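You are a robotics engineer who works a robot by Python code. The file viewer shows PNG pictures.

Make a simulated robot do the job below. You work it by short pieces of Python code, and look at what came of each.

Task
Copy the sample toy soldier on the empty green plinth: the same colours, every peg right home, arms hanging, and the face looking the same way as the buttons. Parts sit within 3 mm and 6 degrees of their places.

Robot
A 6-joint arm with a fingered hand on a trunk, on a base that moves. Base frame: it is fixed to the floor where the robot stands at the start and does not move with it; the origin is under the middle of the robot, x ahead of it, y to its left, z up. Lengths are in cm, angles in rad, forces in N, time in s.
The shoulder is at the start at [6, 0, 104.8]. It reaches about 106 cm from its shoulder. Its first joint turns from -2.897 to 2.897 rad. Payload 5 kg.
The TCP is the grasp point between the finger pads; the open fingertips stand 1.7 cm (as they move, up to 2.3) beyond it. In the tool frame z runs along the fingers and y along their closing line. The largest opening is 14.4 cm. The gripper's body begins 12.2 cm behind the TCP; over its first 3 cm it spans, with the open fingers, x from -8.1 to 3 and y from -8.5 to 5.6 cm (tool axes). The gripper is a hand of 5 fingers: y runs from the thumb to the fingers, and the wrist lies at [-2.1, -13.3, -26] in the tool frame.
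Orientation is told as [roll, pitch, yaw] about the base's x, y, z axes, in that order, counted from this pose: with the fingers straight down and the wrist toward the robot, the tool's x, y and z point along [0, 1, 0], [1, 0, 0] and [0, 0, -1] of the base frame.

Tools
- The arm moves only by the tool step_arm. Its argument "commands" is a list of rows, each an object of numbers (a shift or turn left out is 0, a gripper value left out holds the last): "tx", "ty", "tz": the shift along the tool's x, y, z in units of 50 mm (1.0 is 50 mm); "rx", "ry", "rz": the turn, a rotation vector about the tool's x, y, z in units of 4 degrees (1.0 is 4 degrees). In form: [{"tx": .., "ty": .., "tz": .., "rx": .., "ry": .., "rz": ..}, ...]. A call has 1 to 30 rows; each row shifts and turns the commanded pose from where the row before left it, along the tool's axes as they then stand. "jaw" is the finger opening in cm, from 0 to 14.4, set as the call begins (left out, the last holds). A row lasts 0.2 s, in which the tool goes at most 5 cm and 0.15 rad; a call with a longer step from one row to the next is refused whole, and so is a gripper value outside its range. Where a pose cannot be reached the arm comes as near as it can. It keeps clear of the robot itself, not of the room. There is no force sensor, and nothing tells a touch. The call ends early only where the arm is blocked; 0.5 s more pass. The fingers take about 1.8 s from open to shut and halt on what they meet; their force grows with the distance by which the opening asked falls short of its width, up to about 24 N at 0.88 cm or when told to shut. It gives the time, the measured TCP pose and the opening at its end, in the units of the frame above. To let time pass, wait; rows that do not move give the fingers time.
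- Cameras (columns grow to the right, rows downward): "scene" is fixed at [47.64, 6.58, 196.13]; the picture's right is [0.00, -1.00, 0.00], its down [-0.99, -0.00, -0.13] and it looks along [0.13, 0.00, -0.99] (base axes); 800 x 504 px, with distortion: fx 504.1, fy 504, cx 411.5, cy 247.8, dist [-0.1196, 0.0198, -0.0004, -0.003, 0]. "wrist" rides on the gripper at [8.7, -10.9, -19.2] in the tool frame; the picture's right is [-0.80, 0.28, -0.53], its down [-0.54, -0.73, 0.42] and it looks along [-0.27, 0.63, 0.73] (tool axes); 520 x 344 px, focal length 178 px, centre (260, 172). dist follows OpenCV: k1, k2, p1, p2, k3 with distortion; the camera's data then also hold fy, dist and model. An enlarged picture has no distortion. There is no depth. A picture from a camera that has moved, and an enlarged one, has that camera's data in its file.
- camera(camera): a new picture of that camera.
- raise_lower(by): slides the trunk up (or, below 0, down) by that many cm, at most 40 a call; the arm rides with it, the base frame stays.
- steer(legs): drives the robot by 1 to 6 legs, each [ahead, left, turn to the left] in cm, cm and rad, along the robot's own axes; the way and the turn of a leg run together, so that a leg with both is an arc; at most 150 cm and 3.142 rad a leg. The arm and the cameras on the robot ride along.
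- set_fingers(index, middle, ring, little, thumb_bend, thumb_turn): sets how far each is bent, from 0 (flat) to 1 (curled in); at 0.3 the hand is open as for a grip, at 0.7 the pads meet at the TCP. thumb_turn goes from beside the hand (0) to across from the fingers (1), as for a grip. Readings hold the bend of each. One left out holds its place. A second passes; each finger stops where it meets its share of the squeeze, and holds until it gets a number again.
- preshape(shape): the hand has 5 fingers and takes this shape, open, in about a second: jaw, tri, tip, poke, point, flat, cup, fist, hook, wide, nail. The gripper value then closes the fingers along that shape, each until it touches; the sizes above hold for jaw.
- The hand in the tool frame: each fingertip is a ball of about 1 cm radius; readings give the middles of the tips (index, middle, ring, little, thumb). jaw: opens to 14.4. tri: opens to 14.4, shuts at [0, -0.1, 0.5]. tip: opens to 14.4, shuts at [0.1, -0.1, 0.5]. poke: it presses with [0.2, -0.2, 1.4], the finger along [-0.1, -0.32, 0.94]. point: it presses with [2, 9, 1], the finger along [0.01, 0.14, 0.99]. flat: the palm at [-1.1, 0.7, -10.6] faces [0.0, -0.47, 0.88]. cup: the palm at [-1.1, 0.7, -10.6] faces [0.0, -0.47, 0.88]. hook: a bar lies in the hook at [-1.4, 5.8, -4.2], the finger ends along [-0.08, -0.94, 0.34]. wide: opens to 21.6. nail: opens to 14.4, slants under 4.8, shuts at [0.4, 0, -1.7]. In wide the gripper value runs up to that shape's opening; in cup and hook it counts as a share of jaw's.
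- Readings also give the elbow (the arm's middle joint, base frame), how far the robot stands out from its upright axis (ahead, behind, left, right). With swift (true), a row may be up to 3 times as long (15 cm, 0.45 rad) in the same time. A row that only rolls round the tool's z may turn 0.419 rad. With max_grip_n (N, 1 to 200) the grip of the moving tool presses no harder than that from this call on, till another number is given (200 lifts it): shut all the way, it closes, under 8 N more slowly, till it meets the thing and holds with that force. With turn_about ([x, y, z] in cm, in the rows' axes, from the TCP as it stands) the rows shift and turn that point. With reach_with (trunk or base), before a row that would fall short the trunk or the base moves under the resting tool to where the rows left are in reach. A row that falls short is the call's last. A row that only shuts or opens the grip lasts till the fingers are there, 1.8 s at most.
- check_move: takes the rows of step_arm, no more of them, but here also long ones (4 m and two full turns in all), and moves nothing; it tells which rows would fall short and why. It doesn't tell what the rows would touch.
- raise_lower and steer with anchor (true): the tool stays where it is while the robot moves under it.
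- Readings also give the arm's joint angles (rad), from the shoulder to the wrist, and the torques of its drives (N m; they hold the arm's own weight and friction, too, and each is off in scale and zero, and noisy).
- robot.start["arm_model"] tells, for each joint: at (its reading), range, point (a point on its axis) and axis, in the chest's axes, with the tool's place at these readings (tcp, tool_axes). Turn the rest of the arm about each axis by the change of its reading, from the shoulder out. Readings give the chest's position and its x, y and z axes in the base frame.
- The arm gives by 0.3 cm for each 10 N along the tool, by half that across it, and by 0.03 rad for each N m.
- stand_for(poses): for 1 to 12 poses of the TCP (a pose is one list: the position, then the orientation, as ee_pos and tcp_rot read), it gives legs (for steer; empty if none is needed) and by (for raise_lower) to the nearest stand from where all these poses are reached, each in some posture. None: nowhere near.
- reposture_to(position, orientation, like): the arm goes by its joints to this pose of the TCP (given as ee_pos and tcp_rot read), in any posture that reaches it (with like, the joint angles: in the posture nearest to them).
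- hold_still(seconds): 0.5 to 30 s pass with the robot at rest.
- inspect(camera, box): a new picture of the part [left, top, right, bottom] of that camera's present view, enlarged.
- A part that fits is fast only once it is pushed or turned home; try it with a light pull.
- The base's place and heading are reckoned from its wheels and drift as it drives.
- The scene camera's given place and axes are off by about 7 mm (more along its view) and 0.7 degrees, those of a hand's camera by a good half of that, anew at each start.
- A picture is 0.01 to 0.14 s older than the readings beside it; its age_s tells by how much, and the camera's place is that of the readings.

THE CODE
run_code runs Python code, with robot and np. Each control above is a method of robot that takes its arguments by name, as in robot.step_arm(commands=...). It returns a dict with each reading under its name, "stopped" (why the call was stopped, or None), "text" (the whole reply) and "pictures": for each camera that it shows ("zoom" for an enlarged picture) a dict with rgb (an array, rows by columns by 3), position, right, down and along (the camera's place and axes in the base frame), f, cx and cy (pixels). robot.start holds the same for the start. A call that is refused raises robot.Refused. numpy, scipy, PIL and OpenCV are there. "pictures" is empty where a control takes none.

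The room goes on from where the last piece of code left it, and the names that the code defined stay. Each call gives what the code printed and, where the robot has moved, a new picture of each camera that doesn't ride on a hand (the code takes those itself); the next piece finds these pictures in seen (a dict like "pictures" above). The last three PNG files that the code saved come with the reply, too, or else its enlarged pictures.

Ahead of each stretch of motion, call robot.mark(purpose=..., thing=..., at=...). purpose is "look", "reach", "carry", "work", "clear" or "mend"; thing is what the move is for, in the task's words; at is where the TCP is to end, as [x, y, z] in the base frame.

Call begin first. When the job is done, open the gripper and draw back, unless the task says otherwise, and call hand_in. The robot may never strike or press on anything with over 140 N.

Request:
begin()

```text
The code runs in /workdir/runs/start0.
time: 0.0
ee_pos: [47.12, -22.08, 102.4]
tcp_rot: [0.0, 0.0, 0.0]
opening: 14.37
shape: jaw
bend: [0.3, 0.3, 0.3, 0.3, 0.3, 0.97]
fingertips: [[0.94, 8.03, 0.44], [-1.49, 8.23, 0.58], [-3.93, 8.28, -0.04], [-6.09, 8.06, -2.6], [-0.04, -8.35, 0.3]]
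joint angles: [0.717, -0.187, 0.0, 2.143, 0.372, 0.894, -1.307]
joint torques: [-0.08, -15.81, 1.55, -17.7, 1.53, -0.54, 0.0]
elbow: [3.96, 1.56, 140.22]
trunk travel left (down, up): [-45.7, 13.3]
robot x, y, heading: [0.28, -0.02, 0.001]
stands out: [57.8, 31.9, 31.9, 31.9]
chest position: [-0.04, -0.01, 104.74]
chest axes: [[1.0, 0.0, -0.0003], [0.0, 1.0, 0.0001], [0.0003, -0.0001, 1.0]]
at 0 s; pictures: scene
```

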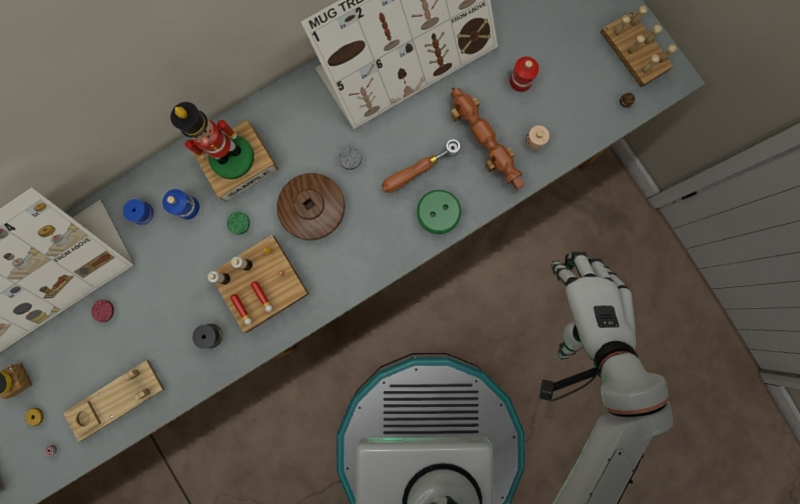

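```python
from PIL import Image
import json
print(robot.start.keys())
print({k:v for k,v in robot.start['pictures']['scene'].items() if k!='rgb'})
print(robot.start['arm_model'])
def save(p,n):
    Image.fromarray(p['rgb']).save(n)
def zoom(box,n,cam='scene'):
    r=robot.inspect(camera=cam,box=box)
    p=r['pictures']['zoom']
    save(p,n)
    print(n,p['rgb'].shape,{k:v for k,v in p.items() if k!='rgb'})
    return p
z1=zoom([150,85,300,210],'z1.png')
z2=zoom([180,220,330,360],'z2.png')
z3=zoom([400,40,580,250],'z3.png')
```

```text
dict_keys(['stopped', 'text', 'time', 'ee_pos', 'tcp_rot', 'opening', 'shape', 'bend', 'fingertips', 'joint angles', 'joint torques', 'elbow', 'trunk travel left (down, up)', 'robot x, y, heading', 'stands out', 'chest position', 'chest axes', 'pictures', 'arm_model'])
{'position': array([ 47.64,   6.58, 196.13]), 'right': array([ 0.0013, -1.    ,  0.    ]), 'down': array([-0.9918, -0.0013, -0.1275]), 'along': array([ 1.275e-01,  2.000e-04, -9.918e-01]), 'f': 504.1, 'cx': 411.5, 'cy': 247.8, 'fy': 504.0, 'dist': array([-0.1196,  0.0198, -0.0004, -0.003 ,  0.    ]), 'model': 'radial', 'age_s': 0.067}
{'at': [0.71698, -0.1871, 0.0, 2.14309, 0.37193, 0.89291, -1.30708], 'range': [[-2.86234, 2.86234], [-1.46608, 2.05949], [0.0, 0.0], [0.03491, 2.56563], [-2.86234, 2.86234], [-2.86234, 2.86234], [-3.00197, 3.00197]], 'point': [[5.97, 0.01, -17.14], [5.97, 0.01, 0.03], [4.47, 1.31, 10.45], [3.89, 1.81, 35.51], [14.17, -7.15, 34.21], [33.66, -24.15, 23.73], [37.88, -24.15, 18.14]], 'axis': [[0.0003, -0.0001, -1.0], [0.6572, 0.7538, 0.0002], [0.0, 0.0, 0.0], [0.6572, 0.7538, 0.0002], [0.6986, -0.609, -0.3755], [0.9686, 0.2258, 0.104], [0.6021, 0.0, -0.7984]], 'slides': [False, False, False, False, False, False, False], 'tcp': [47.0, -22.02, -2.28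], 'tool_axes': [[0.0, 1.0, 0.0], [1.0, 0.0, 0.0003], [0.0003, 0.0, -1.0]]}
z1.png (506, 800, 3) {'position': array([ 47.64,   6.58, 196.13]), 'right': array([ 0.0013, -1.    ,  0.    ]), 'down': array([-0.9918, -0.0013, -0.1275]), 'along': array([ 1.275e-01,  2.000e-04, -9.918e-01]), 'f': 1932.6, 'cx': 1136.4, 'cy': 650.9, 'age_s': 0.067}
z2.png (506, 800, 3) {'position': array([ 47.64,   6.58, 196.13]), 'right': array([ 0.0013, -1.    ,  0.    ]), 'down': array([-0.9918, -0.0013, -0.1275]), 'along': array([ 1.275e-01,  2.000e-04, -9.918e-01]), 'f': 1770.6, 'cx': 961.1, 'cy': 99.5, 'age_s': 0.067}
z3.png (506, 800, 3) {'position': array([ 47.64,   6.58, 196.13]), 'right': array([ 0.0013, -1.    ,  0.    ]), 'down': array([-0.9918, -0.0013, -0.1275]), 'along': array([ 1.275e-01,  2.000e-04, -9.918e-01]), 'f': 1169.7, 'cx': 209.9, 'cy': 500.1, 'age_s': 0.067}
at 0 s; pictures: z1.png, z2.png, z3.png
```

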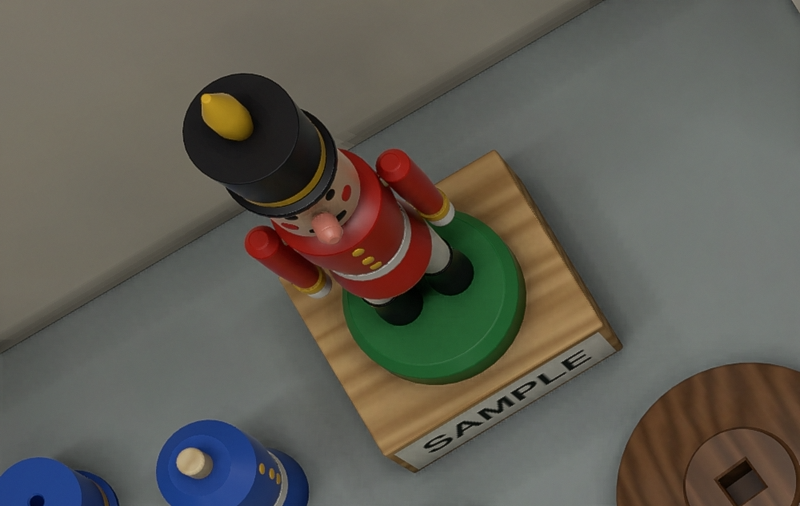

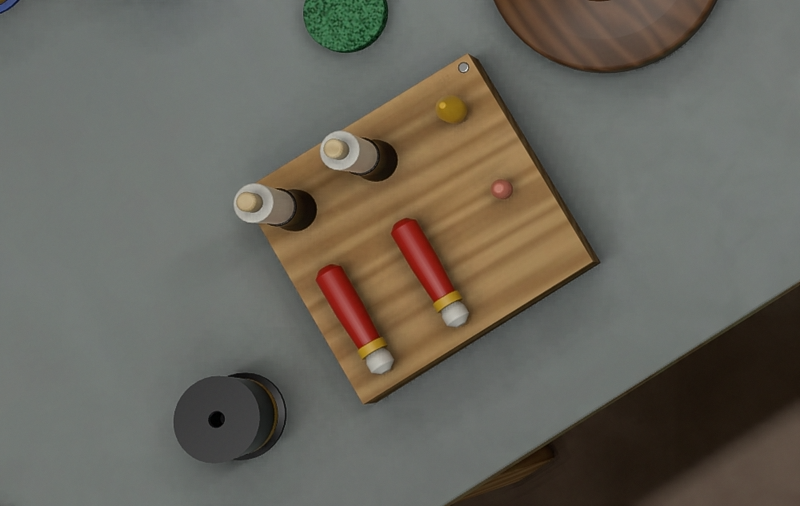

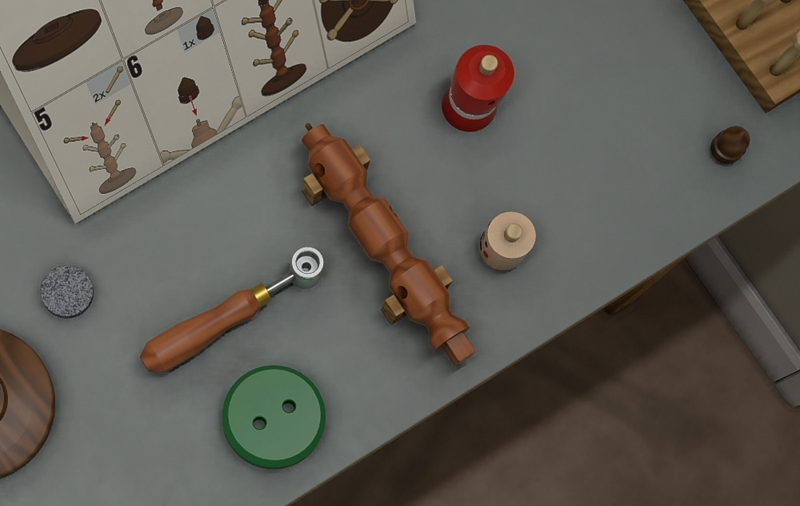

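```python
z4=zoom([480,40,590,110],'z4.png')
z5=zoom([490,105,590,170],'z5.png')
z6=zoom([390,180,490,245],'z6.png')
```

```text
z4.png (506, 800, 3) {'position': array([ 47.64,   6.58, 196.13]), 'right': array([ 0.0013, -1.    ,  0.    ]), 'down': array([-0.9918, -0.0013, -0.1275]), 'along': array([ 1.275e-01,  2.000e-04, -9.918e-01]), 'f': 3330.2, 'cx': -444.0, 'cy': 1426.6, 'age_s': 0.067}
z5.png (506, 800, 3) {'position': array([ 47.64,   6.58, 196.13]), 'right': array([ 0.0013, -1.    ,  0.    ]), 'down': array([-0.9918, -0.0013, -0.1275]), 'along': array([ 1.275e-01,  2.000e-04, -9.918e-01]), 'f': 3724.6, 'cx': -571.5, 'cy': 1083.9, 'age_s': 0.067}
z6.png (506, 800, 3) {'position': array([ 47.64,   6.58, 196.13]), 'right': array([ 0.0013, -1.    ,  0.    ]), 'down': array([-0.9918, -0.0013, -0.1275]), 'along': array([ 1.275e-01,  2.000e-04, -9.918e-01]), 'f': 3892.2, 'cx': 178.1, 'cy': 526.9, 'age_s': 0.067}
at 0 s; pictures: z4.png, z5.png, z6.png
```

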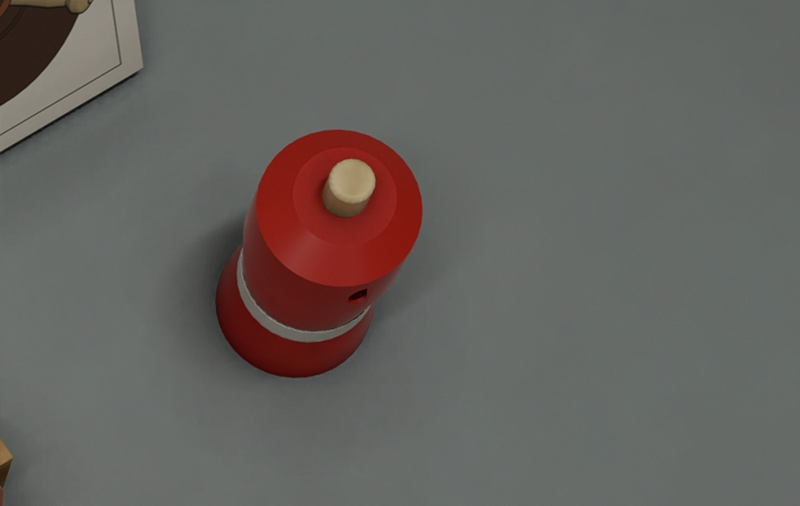

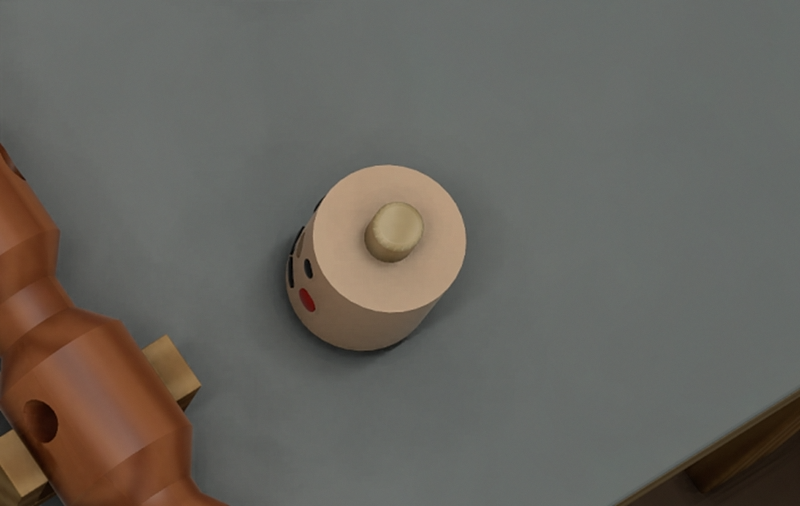

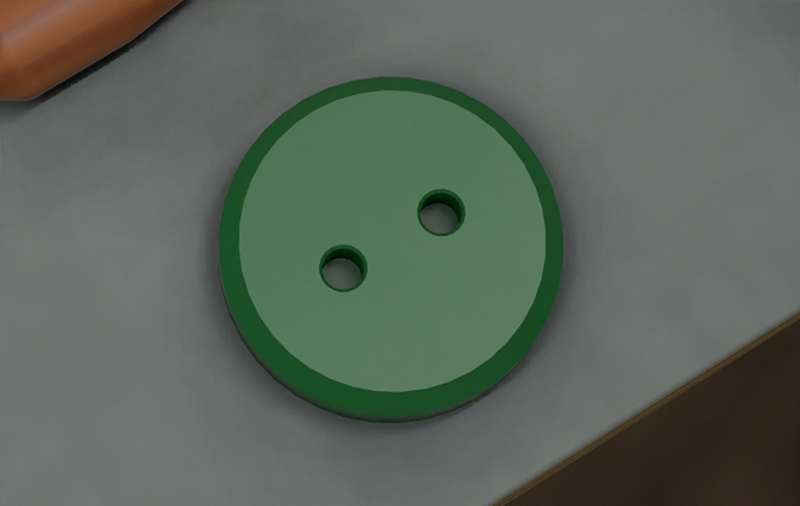

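```python
z7=zoom([160,95,270,180],'z7.png')
z8=zoom([110,170,230,245],'z8.png')
z9=zoom([195,235,315,335],'z9.png')
```

```text
z7.png (506, 800, 3) {'position': array([ 47.64,   6.58, 196.13]), 'right': array([ 0.0013, -1.    ,  0.    ]), 'down': array([-0.9918, -0.0013, -0.1275]), 'along': array([ 1.275e-01,  2.000e-04, -9.918e-01]), 'f': 2821.0, 'cx': 1529.1, 'cy': 888.5, 'age_s': 0.067}
z8.png (506, 800, 3) {'position': array([ 47.64,   6.58, 196.13]), 'right': array([ 0.0013, -1.    ,  0.    ]), 'down': array([-0.9918, -0.0013, -0.1275]), 'along': array([ 1.275e-01,  2.000e-04, -9.918e-01]), 'f': 3092.3, 'cx': 1927.0, 'cy': 510.3, 'age_s': 0.067}
z9.png (506, 800, 3) {'position': array([ 47.64,   6.58, 196.13]), 'right': array([ 0.0013, -1.    ,  0.    ]), 'down': array([-0.9918, -0.0013, -0.1275]), 'along': array([ 1.275e-01,  2.000e-04, -9.918e-01]), 'f': 2490.9, 'cx': 1185.8, 'cy': 64.1, 'age_s': 0.067}
at 0 s; pictures: z7.png, z8.png, z9.png
```

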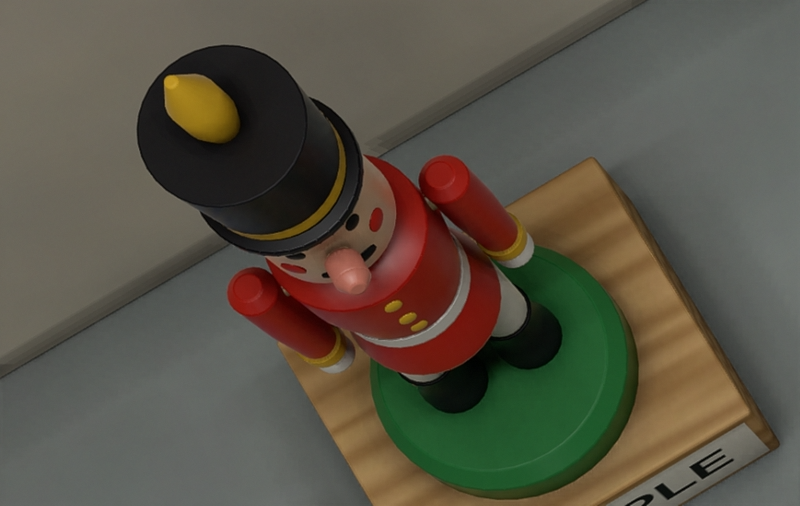

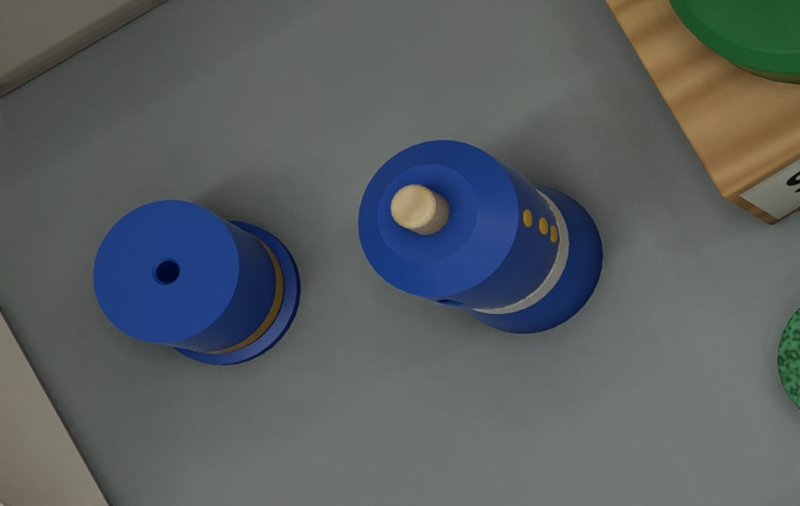

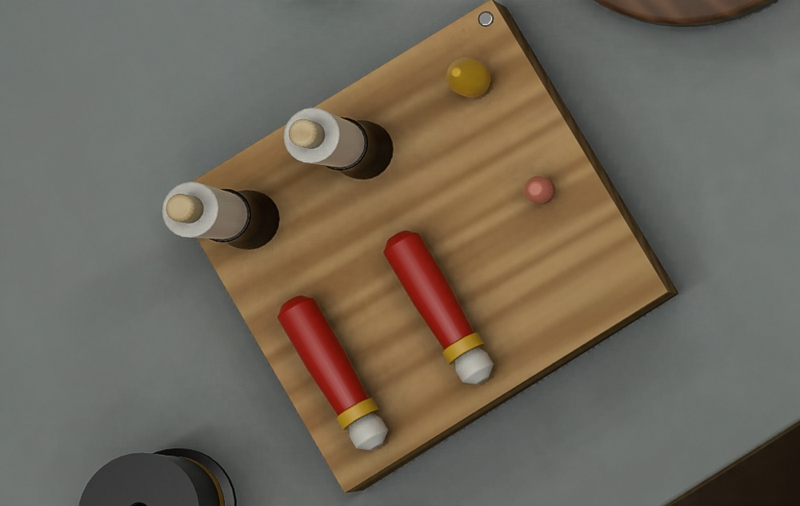

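```python
r=robot.camera(camera='wrist')
w0=r['pictures']['wrist']
print({k:v for k,v in w0.items() if k!='rgb'})
Image.fromarray(w0['rgb']).resize((1560,1032),Image.LANCZOS).save('w0.png')
s0=robot.start['pictures']['scene']
Image.fromarray(s0['rgb']).resize((1600,1008),Image.LANCZOS).save('s0.png')
print(r['text'])
```

```text
{'position': array([ 36.1 , -13.18, 121.58]), 'right': array([ 0.2841, -0.7955,  0.5353]), 'down': array([-0.7245, -0.5437, -0.4235]), 'along': array([ 0.628 , -0.2675, -0.7308]), 'f': 178.2, 'cx': 260.0, 'cy': 172.0, 'age_s': 0.038}
taken
at 0 s; pictures: w0.png, s0.png
```

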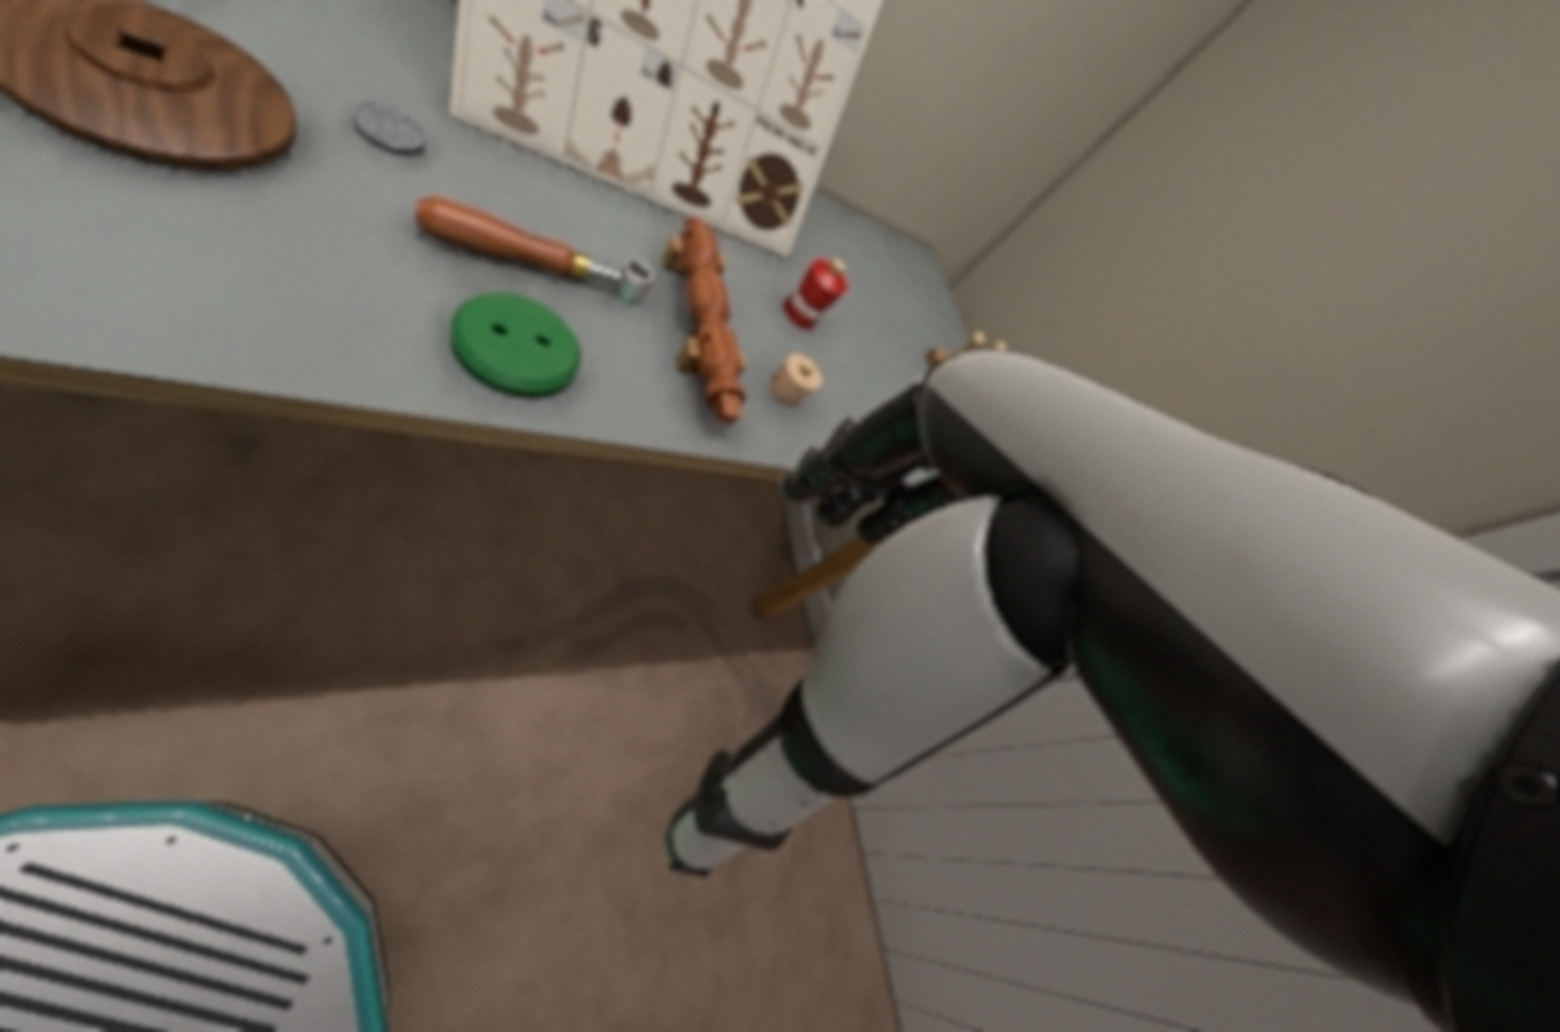

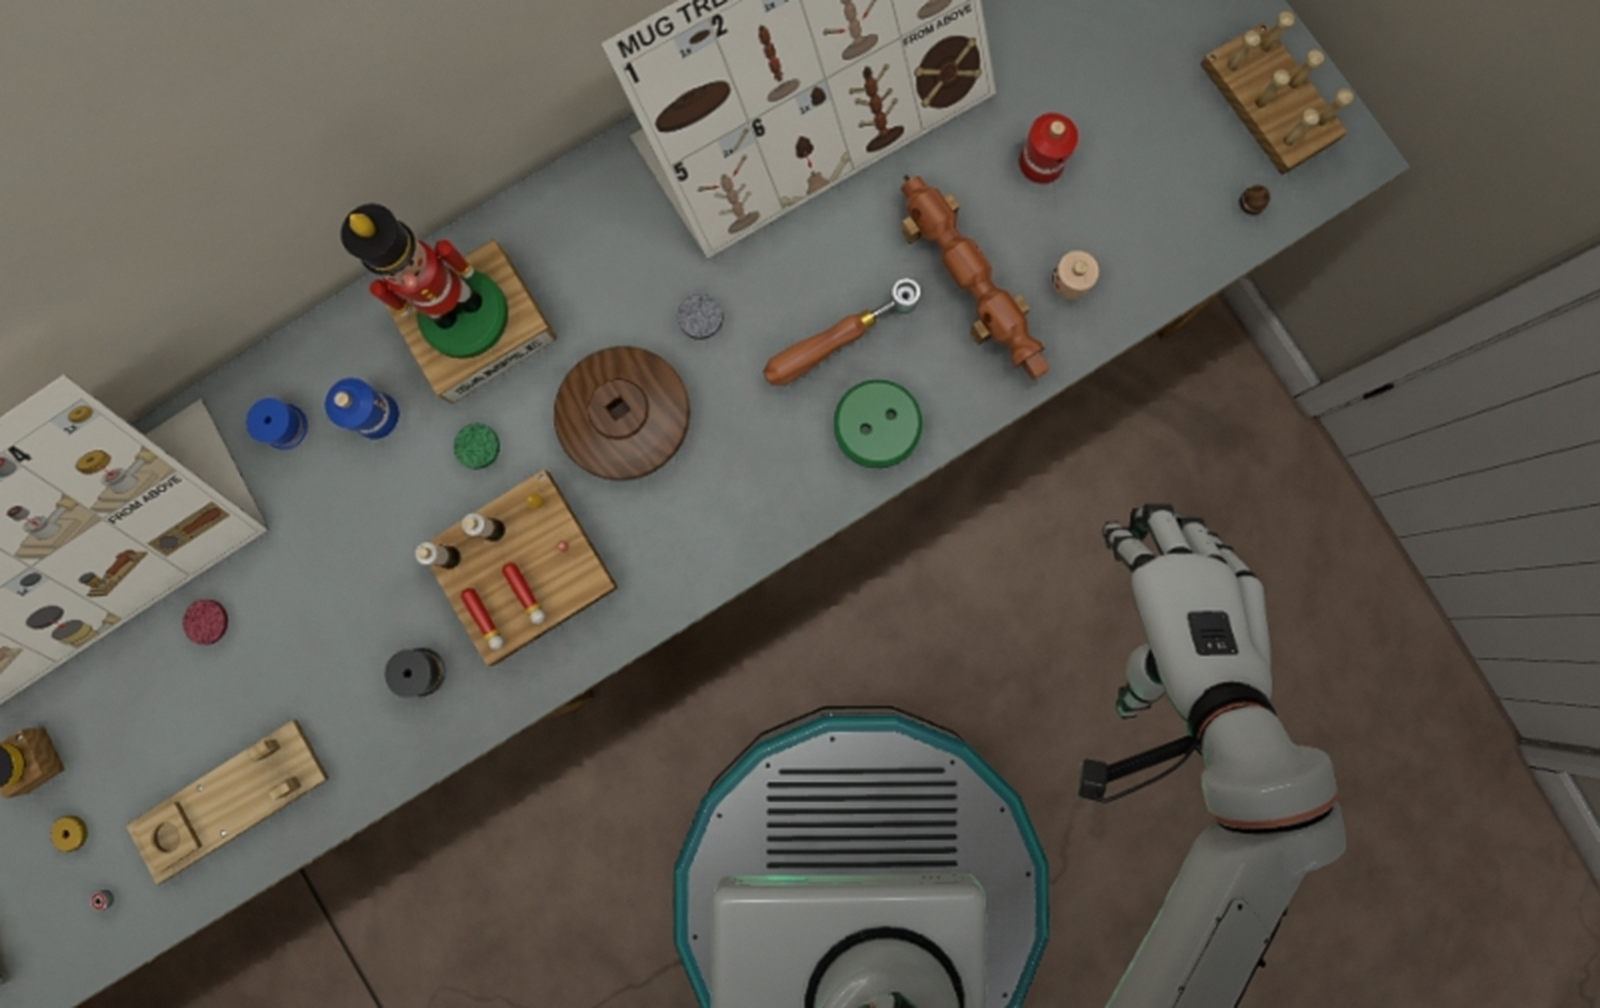

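```python
wa=zoom([130,85,215,141],'wa.png','wrist')
wb=zoom([225,78,310,140],'wb.png','wrist')
wc=zoom([0,0,170,110],'wc.png','wrist')
```

```text
wa.png (344, 520, 3) {'position': array([ 36.1 , -13.18, 121.58]), 'right': array([ 0.2841, -0.7955,  0.5353]), 'down': array([-0.7245, -0.5437, -0.4235]), 'along': array([ 0.628 , -0.2675, -0.7308]), 'f': 1090.0, 'cx': 795.3, 'cy': 532.9, 'age_s': 0.038}
wb.png (344, 520, 3) {'position': array([ 36.1 , -13.18, 121.58]), 'right': array([ 0.2841, -0.7955,  0.5353]), 'down': array([-0.7245, -0.5437, -0.4235]), 'along': array([ 0.628 , -0.2675, -0.7308]), 'f': 988.6, 'cx': 218.4, 'cy': 521.5, 'age_s': 0.038}
wc.png (344, 520, 3) {'position': array([ 36.1 , -13.18, 121.58]), 'right': array([ 0.2841, -0.7955,  0.5353]), 'down': array([-0.7245, -0.5437, -0.4235]), 'along': array([ 0.628 , -0.2675, -0.7308]), 'f': 545.0, 'cx': 795.3, 'cy': 526.1, 'age_s': 0.038}
at 0 s; pictures: wa.png, wb.png, wc.png
```

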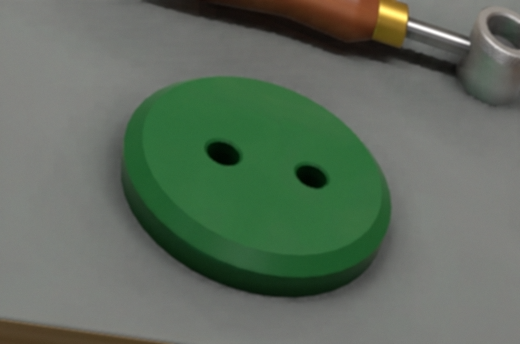

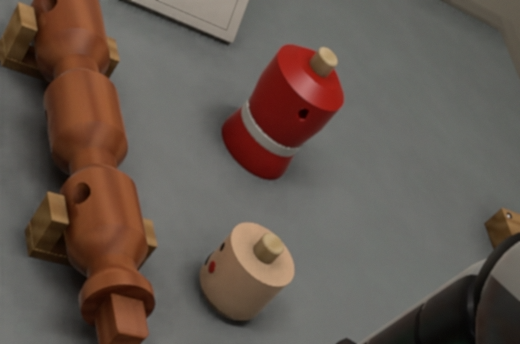

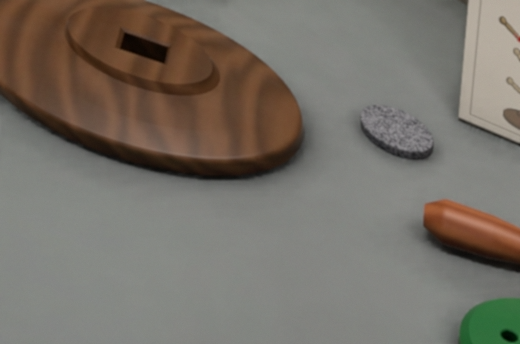

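```python
import cv2
from scipy.spatial.transform import Rotation as Rot
from scipy.optimize import least_squares
np.set_printoptions(precision=3,suppress=True,linewidth=160)
def ray(p,u,v):
    if 'dist' in p and p.get('dist') is not None:
        K=np.array([[p['f'],0,p['cx']],[0,p.get('fy',p['f']),p['cy']],[0,0,1]])
        x,y=cv2.undistortPoints(np.array([[[u,v]]],float),K,np.array(p['dist']))[0,0]
    else:
        x,y=(u-p['cx'])/p['f'],(v-p['cy'])/p['f']
    d=np.array(p['right'])*x+np.array(p['down'])*y+np.array(p['along'])
    return np.array(p['position'],float),d/np.linalg.norm(d)
def proj(p,X):
    X=np.atleast_2d(X)-p['position']
    x=X@p['right'];y=X@p['down'];z=X@p['along']
    x=x/z;y=y/z
    if p.get('dist') is not None:
        k1,k2,p1,p2,k3=p['dist'];r2=x*x+y*y;f=1+k1*r2+k2*r2*r2+k3*r2**3
        x,y=x*f+2*p1*x*y+p2*(r2+2*x*x),y*f+p1*(r2+2*y*y)+2*p2*x*y
    return np.stack([p['cx']+p['f']*x,p['cy']+p.get('fy',p['f'])*y],-1)
def tri(*obs):
    A=np.zeros((3,3));b=np.zeros(3);R=[]
    for p,u,v in obs:
        o,d=ray(p,u,v);M=np.eye(3)-np.outer(d,d);A+=M;b+=M@o;R.append((o,M))
    X=np.linalg.solve(A,b)
    return X,[round(float(np.linalg.norm(M@(X-o))),3) for o,M in R]
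def onz(p,u,v,z):
    o,d=ray(p,u,v);return o+d*(z-o[2])/d[2]
print('holeL',tri((z6,343.5,268),(wa,223.5,153)))
print('holeR',tri((z6,441.5,212.5),(wa,311.5,176.5)))
print('body peg top',tri((z4,351.5,181),(wb,327.5,57)))
print('body side hole',tri((z4,358,295),(wb,303,114)))
print('head peg top',tri((z5,399,226),(wb,272,243)))
print('head cheek',tri((z5,307,300),(wb,211.5,267)))
print('head eye',tri((z5,308,268),(wb,222,247)))
print('sign corner',tri((z4,143,68),(wb,232,42)))
print('sign corner2',tri((z3,76,222),(wc,459,119)))
```

```text
holeL (array([69.852,  2.028, 82.043]), [0.416, 0.416])
holeR (array([71.596, -0.922, 81.978]), [0.383, 0.383])
body peg top (array([103.911, -20.122,  89.563]), [0.178, 0.178])
body side hole (array([101.273, -20.977,  86.643]), [0.164, 0.164])
head peg top (array([ 88.546, -23.102,  85.583]), [0.184, 0.184])
head cheek (array([ 87.362, -21.042,  82.167]), [0.173, 0.173])
head eye (array([ 87.958, -20.799,  83.446]), [0.166, 0.166])
sign corner (array([112.577, -14.584,  81.372]), [0.269, 0.269])
sign corner2 (array([90.784, 20.794, 80.93 ]), [0.566, 0.566])
at 0 s; pictures: none, as the robot has not moved
```

```python
ZT=80.3
e1=onz(s0,75/2,1008/2,ZT);e2=onz(s0,1408/2,167/2,ZT);print('edge',e1,e2)
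U=(e2-e1)/np.linalg.norm(e2-e1);N=np.array([-U[1],U[0],0]);Z=np.array([0,0,1.]);print(U,N,np.degrees(np.arctan2(N[1],N[0])),'edge n',e1@N)
def un(X):return np.array([X@U,X@N,X[2]])
for nm,p,u,v,z in [('plinth',z6,392,240,82),('legL base',z9,250,219,82.3),('legR base',z9,364,150,82.3),('plume',z9,469,78,84),('nose',z9,539,190,83.5),
 ('armL sh',z9,297,305,83.2),('armL hand',z9,368,433,83.2),('armR sh',z9,403,240,83.2),('armR hand',z9,474,366,83.2),('hat top',z2,217,419,85.3),
 ('body base',z4,294,300,80.3),('head top',z5,390,238,84.6),('board c1',z9,494,1,82.3),('board c2',z9,670,293,82.3),('board c3',z9,345,491,82.3),
 ('sample blk',z1,386,455,84),('sample blk2',z1,605,330,84),('sign L',z3,76,222,80.3),('sign R',z4,143,68,80.3),('wall',z1,0,352,80.3),('wall',z1,605,0,80.3),('mugbase',s0,311,205,82)]:
    X=onz(p,u,v,z);print(nm,X,un(X))
AM=robot.start['arm_model']
JI=[0,1,3,4,5,6]
q0=np.array(AM['at'])[JI];JP=np.array(AM['point'])[JI];JA=np.array(AM['axis'])[JI];JA/=np.linalg.norm(JA,axis=1)[:,None];JR=np.array(AM['range'])[JI]
TCP0=np.array(AM['tcp']);RT0=np.array(AM['tool_axes']).T
R0=np.array([[0,1,0],[1,0,0],[0,0,-1.]]).T
def fk(q,pts=False):
    R=np.eye(3);t=np.zeros(3);P=[];A=[]
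    for i in range(6):
        P.append(R@JP[i]+t);A.append(R@JA[i])
        Ri=Rot.from_rotvec(JA[i]*(q[i]-q0[i])).as_matrix()
        t=R@(JP[i]-Ri@JP[i])+t;R=R@Ri
    if pts:return R@TCP0+t,R@RT0,np.array(P),np.array(A)
    return R@TCP0+t,R@RT0
def ik(p,R,q,it=60):
    q=q.copy()
    for k in range(it):
        x,Rx,P,A=fk(q,True)
        e=np.r_[p-x,20*Rot.from_matrix(R@Rx.T).as_rotvec()]
        if np.linalg.norm(e)<1e-3:break
        J=np.vstack([np.cross(A,x-P).T,20*A.T])
        dq=np.linalg.solve(J.T@J+0.3*np.eye(6),J.T@e)
        m=np.abs(dq).max()
        if m>0.3:dq*=0.3/m
        q=np.clip(q+dq,JR[:,0],JR[:,1])
    return q,np.linalg.norm(e)
def rpy2R(r):return Rot.from_euler('xyz',r).as_matrix()@R0
def R2rpy(R):return Rot.from_matrix(R@R0.T).as_euler('xyz')
def Rdown(psi):return rpy2R([0,0,np.radians(psi)])
print(fk(q0,True))
```

```text
edge [ 0.768 95.343 80.3  ] [105.265 -68.856  80.3  ]
[ 0.537 -0.844  0.   ] [0.844 0.537 0.   ] 32.472884335883755 edge n 51.83786017590664
plinth [70.954  0.23  82.   ] [37.901 59.983 82.   ]
legL base [55.079 49.37  82.3  ] [-12.079  72.974  82.3  ]
legR base [58.252 44.296 82.3  ] [-6.095 72.926 82.3  ]
plume [61.377 39.113 84.   ] [-0.044 72.78  84.   ]
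nose [56.331 35.893 83.5  ] [-0.036 66.795 83.5  ]
armL sh [51.14  46.718 83.2  ] [-11.957  68.227  83.2  ]
armL hand [45.426 43.266 83.2  ] [-12.111  61.553  83.2  ]
armR sh [54.078 42.054 83.2  ] [-6.444 68.201 83.2  ]
armR hand [48.416 38.623 83.2  ] [-6.59  61.583 83.2  ]
hat top [41.959 52.473 85.3  ] [-21.741  63.572  85.3  ]
body base [104.209 -20.4    80.3  ] [73.16  76.963 80.3  ]
head top [ 88.539 -23.265  84.6  ] [67.164 62.205 84.6  ]
board c1 [65.173 38.586 82.3  ] [ 2.438 75.7   82.3  ]
board c2 [51.734 30.078 82.3  ] [ 2.401 59.794 82.3  ]
board c3 [42.821 44.483 82.3  ] [-14.538  60.008  82.3  ]
sample blk [73.704 51.096 84.   ] [-3.535 89.613 84.   ]
sample blk2 [81.353 38.393 84.   ] [11.288 89.246 84.   ]
sign L [91.389 20.432 80.3  ] [31.83 88.07 80.3 ]
sign R [113.253 -15.055  80.3  ] [73.507 87.462 80.3  ]
wall [81.019 76.694 80.3  ] [-21.203 109.529  80.3  ]
wall [103.938  40.224  80.3  ] [ 21.87  109.283  80.3  ]
mugbase [72.284 29.897 82.   ] [13.587 77.034 82.   ]
(array([ 47.  , -22.02,  -2.28]), array([[ 0.,  1.,  0.],
       [ 1.,  0.,  0.],
       [ 0.,  0., -1.]]), array([[  5.97,   0.01, -17.14],
       [  5.97,   0.01,   0.03],
       [  3.89,   1.81,  35.51],
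       [ 14.17,  -7.15,  34.21],
       [ 33.66, -24.15,  23.73],
       [ 37.88, -24.15,  18.14]]), array([[ 0.   , -0.   , -1.   ],
       [ 0.657,  0.754,  0.   ],
       [ 0.657,  0.754,  0.   ],
       [ 0.699, -0.609, -0.376],
       [ 0.969,  0.226,  0.104],
       [ 0.602,  0.   , -0.798]]))
at 0 s; pictures: none, as the robot has not moved
```

```python
def T(u,n,z):return U*u+N*n+Z*z
def Rzy(z,y):
    z=np.array(z,float);z/=np.linalg.norm(z);y=np.array(y,float);y-=z*(y@z);y/=np.linalg.norm(y);return np.stack([np.cross(y,z),y,z],1)
PS=32.5
poses=[('legR',T(-6.1,73,88),Rdown(PS)),('legR in',T(36.2,60,88),Rdown(PS)),
('body',T(73,77,86),Rdown(20)),('body in',T(38,60,95),Rdown(20-77)),
('armR pick',T(-6.5,67,83.2),Rzy(-Z,U)),('armR in',T(42,60,94),Rzy(-U,N)),
('armR pick b',T(-6.5,67,83.2),Rzy(-Z,-U)),('armR in b',T(42,60,94),Rzy(-U,-N)),
('armL pick',T(-12,67,83.2),Rzy(-Z,-U)),('armL in',T(34,60,94),Rzy(U,N)),
('armR pick45',T(-6.5,67,83.2),Rzy(-Z-N,U)),('armR in45',T(42,60,94),Rzy(-U-Z,N)),
('armL pick45',T(-12,67,83.2),Rzy(-Z-N,-U)),('armL in45',T(34,60,94),Rzy(U-Z,N)),
('head',T(67,62,83),Rdown(-75)),('head in',T(38,60,99),Rdown(65)),
('nose',T(0,67,83.5),Rdown(PS)),('nose in yup',T(38,57,99),Rzy(N,Z)),('nose in -u',T(38,57,99),Rzy(N,-U)),('nose in +u',T(38,57,99),Rzy(N,U)),
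('hat',T(-21.7,63.5,84),Rdown(50)),('hat in',T(38,60,105),Rdown(30)),('plume in',T(38,60,110),Rdown(30))]
rng=np.random.default_rng(0)
def allsol(p,R,n=14):
    S=[]
    for k in range(n):
        az=np.arctan2(p[1],p[0]-6)
        qi=np.array([-az,0.3,1.5,rng.uniform(-2.8,2.8),rng.uniform(-2,2),rng.uniform(-3,3)])
        q,e=ik(p,R,qi,120)
        if e<0.05 and not any(np.abs(q-s).max()<0.05 for s in S):S.append(q)
    return sorted(S,key=lambda q:-q[4])
def evalstand(b,h,zc=104.74):
    Rb=Rot.from_euler('z',h).as_matrix()
    for nm,p,R in poses:
        S=allsol(Rb.T@(p-np.array([b[0],b[1],zc])),Rb.T@R)
        print('%-12s'%nm,[np.round(s,2).tolist() for s in S])
b=T(21,11,0);print(b);evalstand(b,0)
```

```text
[ 20.555 -11.811   0.   ]
legR         [[-1.14, 0.39, 1.84, -0.93, 0.55, 1.07], [-1.14, 0.39, 1.84, 2.49, -0.55, -1.79]]
legR in      [[-0.13, -0.05, 2.41, 0.87, 0.36, -1.38], [-0.13, -0.05, 2.41, -2.09, -0.36, 1.94]]
body         [[0.22, 0.83, 1.18, 0.37, 0.76, -1.14], [0.22, 0.83, 1.18, -2.38, -0.76, 2.39]]
body in      [[-0.55, 0.03, 2.11, -1.1, 1.31, 1.56], [-0.55, 0.03, 2.11, 2.77, -1.31, -0.85]]
armR pick    [[-1.3, 0.81, 1.29, -1.04, 1.84, 1.86]]
armR in      [[0.39, 0.85, 1.76, 0.55, 2.15, -1.8], [0.39, 0.85, 1.76, -1.1, -2.15, 2.83]]
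armR pick b  [[-0.88, 0.56, 1.72, 0.6, 0.99, -2.1], [-0.88, 0.56, 1.72, -2.01, -0.99, 1.57]]
armR in b    []
armL pick    [[-0.97, 0.6, 1.64, 0.61, 0.95, -2.0], [-0.97, 0.6, 1.64, -2.03, -0.95, 1.65]]
armL in      [[-1.05, 0.47, 2.39, -2.31, 1.85, 0.71], [-1.05, 0.47, 2.39, 2.0, -1.85, -1.26]]
armR pick45  []
armR in45    [[0.32, 0.36, 1.97, 0.66, 1.44, -1.65], [0.32, 0.36, 1.97, -1.66, -1.44, 2.32]]
armL pick45  [[-0.88, 1.26, 0.69, 0.14, 2.08, -1.81], [-0.88, 1.26, 0.69, -1.58, -2.08, 2.74]]
armL in45    [[-0.79, -0.11, 2.48, -1.7, 0.89, 0.87], [-0.79, -0.11, 2.48, 1.91, -0.89, -1.81]]
head         [[-0.02, 0.57, 1.7, -1.13, 1.04, 1.6], [-0.02, 0.57, 1.7, 2.58, -1.04, -0.98]]
head in      [[0.02, -0.04, 2.08, 0.44, 1.12, -1.86], [0.03, -0.04, 2.08, -2.1, -1.12, 1.88]]
nose         [[-1.1, 0.28, 2.14, -1.24, 0.39, 1.46], [-1.1, 0.28, 2.14, 2.1, -0.39, -1.49]]
nose in yup  []
nose in -u   [[0.5, 0.25, 2.52, 0.78, 1.98, 1.28], [0.5, 0.25, 2.52, -1.05, -1.98, -0.56]]
nose in +u   []
hat          [[-1.41, 0.48, 1.81, -1.0, 0.48, 1.16], [-1.41, 0.48, 1.81, 2.39, -0.48, -1.74]]
hat in       [[-0.1, -0.28, 2.16, 0.18, 0.81, -0.87], [-0.1, -0.28, 2.16, -2.54, -0.81, 2.7]]
plume in     [[-0.1, -0.3, 2.06, 0.09, 0.95, -0.84], [-0.1, -0.3, 2.06, -2.54, -0.95, 2.81]]
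at 0 s; pictures: none, as the robot has not moved
```

```python
poses=[('legR',T(-6.1,73,88),Rdown(PS)),('legR in',T(36.2,60,88),Rdown(PS)),
('body',T(73,77,86),Rdown(15)),('body in',T(38,60,95),Rdown(15-77)),
('armR pick',T(-6.5,67,83.2),Rzy(-Z,U)),('armR in',T(42,60,94),Rzy(-U,N)),('armR in30',T(42,60,94),Rzy(-U-0.5*Z,N)),('armR pick30',T(-6.5,67,83.2),Rzy(-Z-0.5*N,U)),
('armL pick',T(-12,67,83.2),Rzy(-Z,-U)),('armL in',T(34,60,94),Rzy(U,N)),
('head',T(67,62,83),Rdown(-75)),('head in',T(38,60,99),Rdown(65)),
('nose',T(0,67,83.5),Rdown(PS)),('nose in -u',T(38,57,99),Rzy(N,-U)),('nose in +u',T(38,57,99),Rzy(N,U)),('nose in up',T(38,57,99),Rzy(N,Z)),
('hat',T(-21.7,63.5,84),Rdown(50)),('hat in',T(38,60,105),Rdown(30))]
for u,n,h,zc in [(21,4,0,104.7),(21,4,0,99),(24,0,0.3,102)]:
    b=T(u,n,0);print(u,n,b,h,zc);evalstand(b,h,zc)
```

```text
21 4 [ 14.649 -15.569   0.   ] 0 104.7
legR         [[-1.07, 0.54, 1.61, -0.8, 0.58, 0.86], [-1.07, 0.54, 1.61, 2.64, -0.58, -1.98]]
legR in      [[-0.21, 0.11, 2.22, 0.75, 0.33, -1.19], [-0.21, 0.11, 2.22, -2.22, -0.33, 2.12]]
body         [[0.14, 0.99, 0.9, 0.17, 0.8, -0.84], [0.14, 0.99, 0.9, -2.55, -0.8, 2.72]]
body in      [[-0.56, 0.24, 1.85, -1.11, 1.42, 1.55], [-0.56, 0.24, 1.85, 2.85, -1.42, -0.78]]
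armR pick    [[-1.23, 0.98, 0.97, -1.14, 1.97, 1.68]]
armR in      [[0.29, 0.93, 1.59, 0.68, 2.09, -1.67], [0.29, 0.93, 1.59, -1.03, -2.09, 2.9]]
armR in30    [[0.27, 0.66, 1.7, 0.7, 1.69, -1.59], [0.27, 0.66, 1.7, -1.41, -1.69, 2.57]]
armR pick30  []
armL pick    [[-0.93, 0.77, 1.36, 0.49, 1.08, -1.96], [-0.93, 0.77, 1.36, -2.07, -1.08, 1.77]]
armL in      [[-0.97, 0.56, 2.2, -2.35, 1.79, 0.64], [-0.97, 0.56, 2.2, 1.91, -1.79, -1.39]]
head         [[-0.07, 0.72, 1.45, -1.1, 1.17, 1.51], [-0.07, 0.72, 1.45, 2.68, -1.17, -0.99]]
head in      [[-0.06, 0.12, 1.9, 0.44, 1.08, -1.76], [-0.06, 0.12, 1.9, -2.12, -1.08, 1.96]]
nose         [[-1.03, 0.41, 1.94, -1.05, 0.39, 1.2], [-1.03, 0.41, 1.93, 2.29, -0.39, -1.74]]
nose in -u   [[0.32, 0.32, 2.41, 1.0, 1.89, 1.38], [0.32, 0.32, 2.41, -0.93, -1.89, -0.55]]
nose in +u   []
nose in up   []
hat          [[-1.32, 0.6, 1.62, -0.83, 0.48, 0.91], [-1.32, 0.6, 1.62, 2.56, -0.48, -1.99]]
hat in       [[-0.18, -0.1, 1.99, 0.14, 0.77, -0.75], [-0.18, -0.1, 1.99, -2.6, -0.77, 2.79]]
21 4 [ 14.649 -15.569   0.   ] 0 99
legR         [[-1.07, 0.47, 1.56, -0.73, 0.69, 0.71], [-1.07, 0.47, 1.56, 2.77, -0.69, -2.08]]
legR in      [[-0.21, 0.01, 2.17, 0.45, 0.47, -0.94], [-0.21, 0.01, 2.17, -2.45, -0.47, 2.44]]
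body         [[0.14, 0.95, 0.83, 0.1, 0.92, -0.82], [0.14, 0.95, 0.83, -2.56, -0.92, 2.81]]
body in      [[-0.56, 0.19, 1.77, -1.13, 1.55, 1.41]]
armR pick    [[-1.23, 0.93, 0.93, -1.22, 2.1, 1.56]]
armR in      [[0.29, 0.81, 1.63, 0.68, 2.11, -1.61], [0.29, 0.81, 1.63, -1.01, -2.11, 2.99]]
armR in30    [[0.27, 0.57, 1.69, 0.67, 1.74, -1.52], [0.27, 0.57, 1.69, -1.41, -1.74, 2.69]]
armR pick30  []
armL pick    [[-0.93, 0.7, 1.33, 0.41, 1.17, -1.9], [-0.93, 0.7, 1.33, -2.09, -1.17, 1.88]]
armL in      [[-0.97, 0.4, 2.23, -2.32, 1.75, 0.53], [-0.97, 0.4, 2.23, 1.9, -1.75, -1.53]]
head         [[-0.07, 0.64, 1.42, -1.09, 1.26, 1.4], [-0.07, 0.64, 1.42, 2.75, -1.26, -1.04]]
head in      [[-0.06, 0.08, 1.81, 0.34, 1.2, -1.7], [-0.06, 0.08, 1.81, -2.14, -1.2, 2.11]]
nose         [[-1.03, 0.32, 1.91, -0.84, 0.48, 0.93], [-1.03, 0.32, 1.9, 2.55, -0.48, -1.97]]
nose in -u   [[0.32, 0.15, 2.41, 1.0, 1.88, 1.54], [0.32, 0.15, 2.41, -0.94, -1.88, -0.39]]
nose in +u   []
nose in up   []
hat          [[-1.32, 0.52, 1.59, -0.72, 0.58, 0.73], [-1.32, 0.52, 1.59, 2.72, -0.58, -2.11]]
hat in       [[-0.18, -0.12, 1.88, 0.05, 0.92, -0.73], [-0.18, -0.12, 1.88, -2.61, -0.92, 2.9]]
24 0 [ 12.886 -20.247   0.   ] 0.3 102
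legR         [[-0.77, 0.6, 1.44, -0.72, 0.68, 0.71], [-0.77, 0.6, 1.44, 2.77, -0.68, -2.08]]
legR in      [[0.04, 0.13, 2.12, 0.5, 0.38, -0.91]]
body         [[0.4, 1.05, 0.72, 0.07, 0.91, -0.75], [0.4, 1.05, 0.72, -2.59, -0.91, 2.87]]
body in      [[-0.29, 0.3, 1.7, -1.12, 1.53, 1.47]]
armR pick    [[-0.92, 1.12, 0.66, -1.29, 2.2, 1.45]]
armR in      [[0.54, 0.89, 1.57, 0.76, 2.06, -1.58], [0.54, 0.89, 1.57, -1.0, -2.06, 2.94]]
armR in30    [[0.52, 0.64, 1.65, 0.74, 1.67, -1.5], [0.52, 0.64, 1.65, -1.4, -1.67, 2.64]]
armR pick30  []
armL pick    [[-0.63, 0.84, 1.16, 0.4, 1.19, -1.89], [-0.63, 0.84, 1.16, -2.09, -1.19, 1.91]]
armL in      [[-0.67, 0.54, 2.11, -2.32, 1.75, 0.55], [-0.67, 0.54, 2.1, 1.9, -1.75, -1.51]]
head         [[0.18, 0.74, 1.33, -1.09, 1.28, 1.43], [0.18, 0.74, 1.33, 2.76, -1.28, -1.0]]
head in      [[0.18, 0.16, 1.79, 0.38, 1.11, -1.66], [0.18, 0.16, 1.79, -2.16, -1.11, 2.08]]
nose         [[-0.72, 0.45, 1.8, -0.87, 0.46, 0.97], [-0.72, 0.45, 1.8, 2.51, -0.46, -1.94]]
nose in -u   [[0.53, 0.26, 2.38, 1.11, 1.82, 1.5], [0.53, 0.26, 2.38, -0.88, -1.82, -0.5]]
nose in +u   []
nose in up   []
hat          [[-1.0, 0.65, 1.47, -0.7, 0.57, 0.71], [-1.0, 0.65, 1.47, 2.73, -0.57, -2.14]]
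hat in       [[0.06, -0.04, 1.87, 0.05, 0.82, -0.65], [0.06, -0.04, 1.87, -2.66, -0.82, 2.92]]
at 0 s; pictures: none, as the robot has not moved
```

```python
LOG=[]
def show(r,keys=('stopped','time','ee_pos','tcp_rot','opening','bend','fingertips','joint angles','joint torques','chest position','robot x, y, heading')):
    global last
    last=r;LOG.append({k:v for k,v in r.items() if k not in('pictures','text')})
    for k in keys:
        if k in r:print(k,r[k])
robot.mark(purpose='reach',thing='first leg',at=[58.3,44.3,88])
r=robot.steer(legs=[[14.4,-15.5,0]]);show(r)
r=robot.preshape(shape='tri');show(r)
r=robot.camera(camera='wrist');w1=r['pictures']['wrist'];print(r.keys());print({k:v for k,v in w1.items() if k!='rgb'})
Image.fromarray(w1['rgb']).resize((1560,1032),Image.LANCZOS).save('w1.png')
```

```text
stopped None
time 1.7
ee_pos [60.98, -36.91, 102.58]
tcp_rot [0.0, 0.0, -0.002]
opening 14.37
bend [0.3, 0.3, 0.3, 0.3, 0.3, 0.97]
fingertips [[0.94, 8.03, 0.44], [-1.49, 8.23, 0.58], [-3.93, 8.28, -0.04], [-6.09, 8.06, -2.6], [-0.04, -8.35, 0.3]]
joint angles [0.717, -0.187, 0.0, 2.142, 0.37, 0.895, -1.306]
joint torques [-0.43, -14.87, 1.27, -16.85, 1.64, -0.6, 0.0]
chest position [14.03, -14.82, 104.85]
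robot x, y, heading [13.81, -14.73, -0.005]
stopped None
time 2.6
ee_pos [61.1, -36.92, 102.4]
tcp_rot [0.0, 0.001, -0.004]
opening 14.35
bend [0.3, 0.3, 0.92, 0.92, 0.31, 0.97]
fingertips [[1.31, 8.16, 0.55], [-1.25, 8.22, 0.52], [-3.65, -1.12, -7.22], [-5.18, -1.39, -8.01], [-0.04, -8.35, 0.3]]
joint angles [0.717, -0.188, 0.0, 2.143, 0.372, 0.892, -1.306]
joint torques [-0.07, -15.02, 1.34, -17.56, 1.55, -0.56, -0.03]
chest position [13.98, -14.77, 104.69]
robot x, y, heading [13.82, -14.75, -0.005]
dict_keys(['stopped', 'text', 'taken', 'pictures'])
{'position': array([ 50.1 , -28.11, 121.5 ]), 'right': array([ 0.281, -0.797,  0.535]), 'down': array([-0.727, -0.541, -0.423]), 'along': array([ 0.627, -0.27 , -0.731]), 'f': 178.2, 'cx': 260.0, 'cy': 172.0, 'age_s': 0.019}
at 3 s; pictures: scene, w1.png
```

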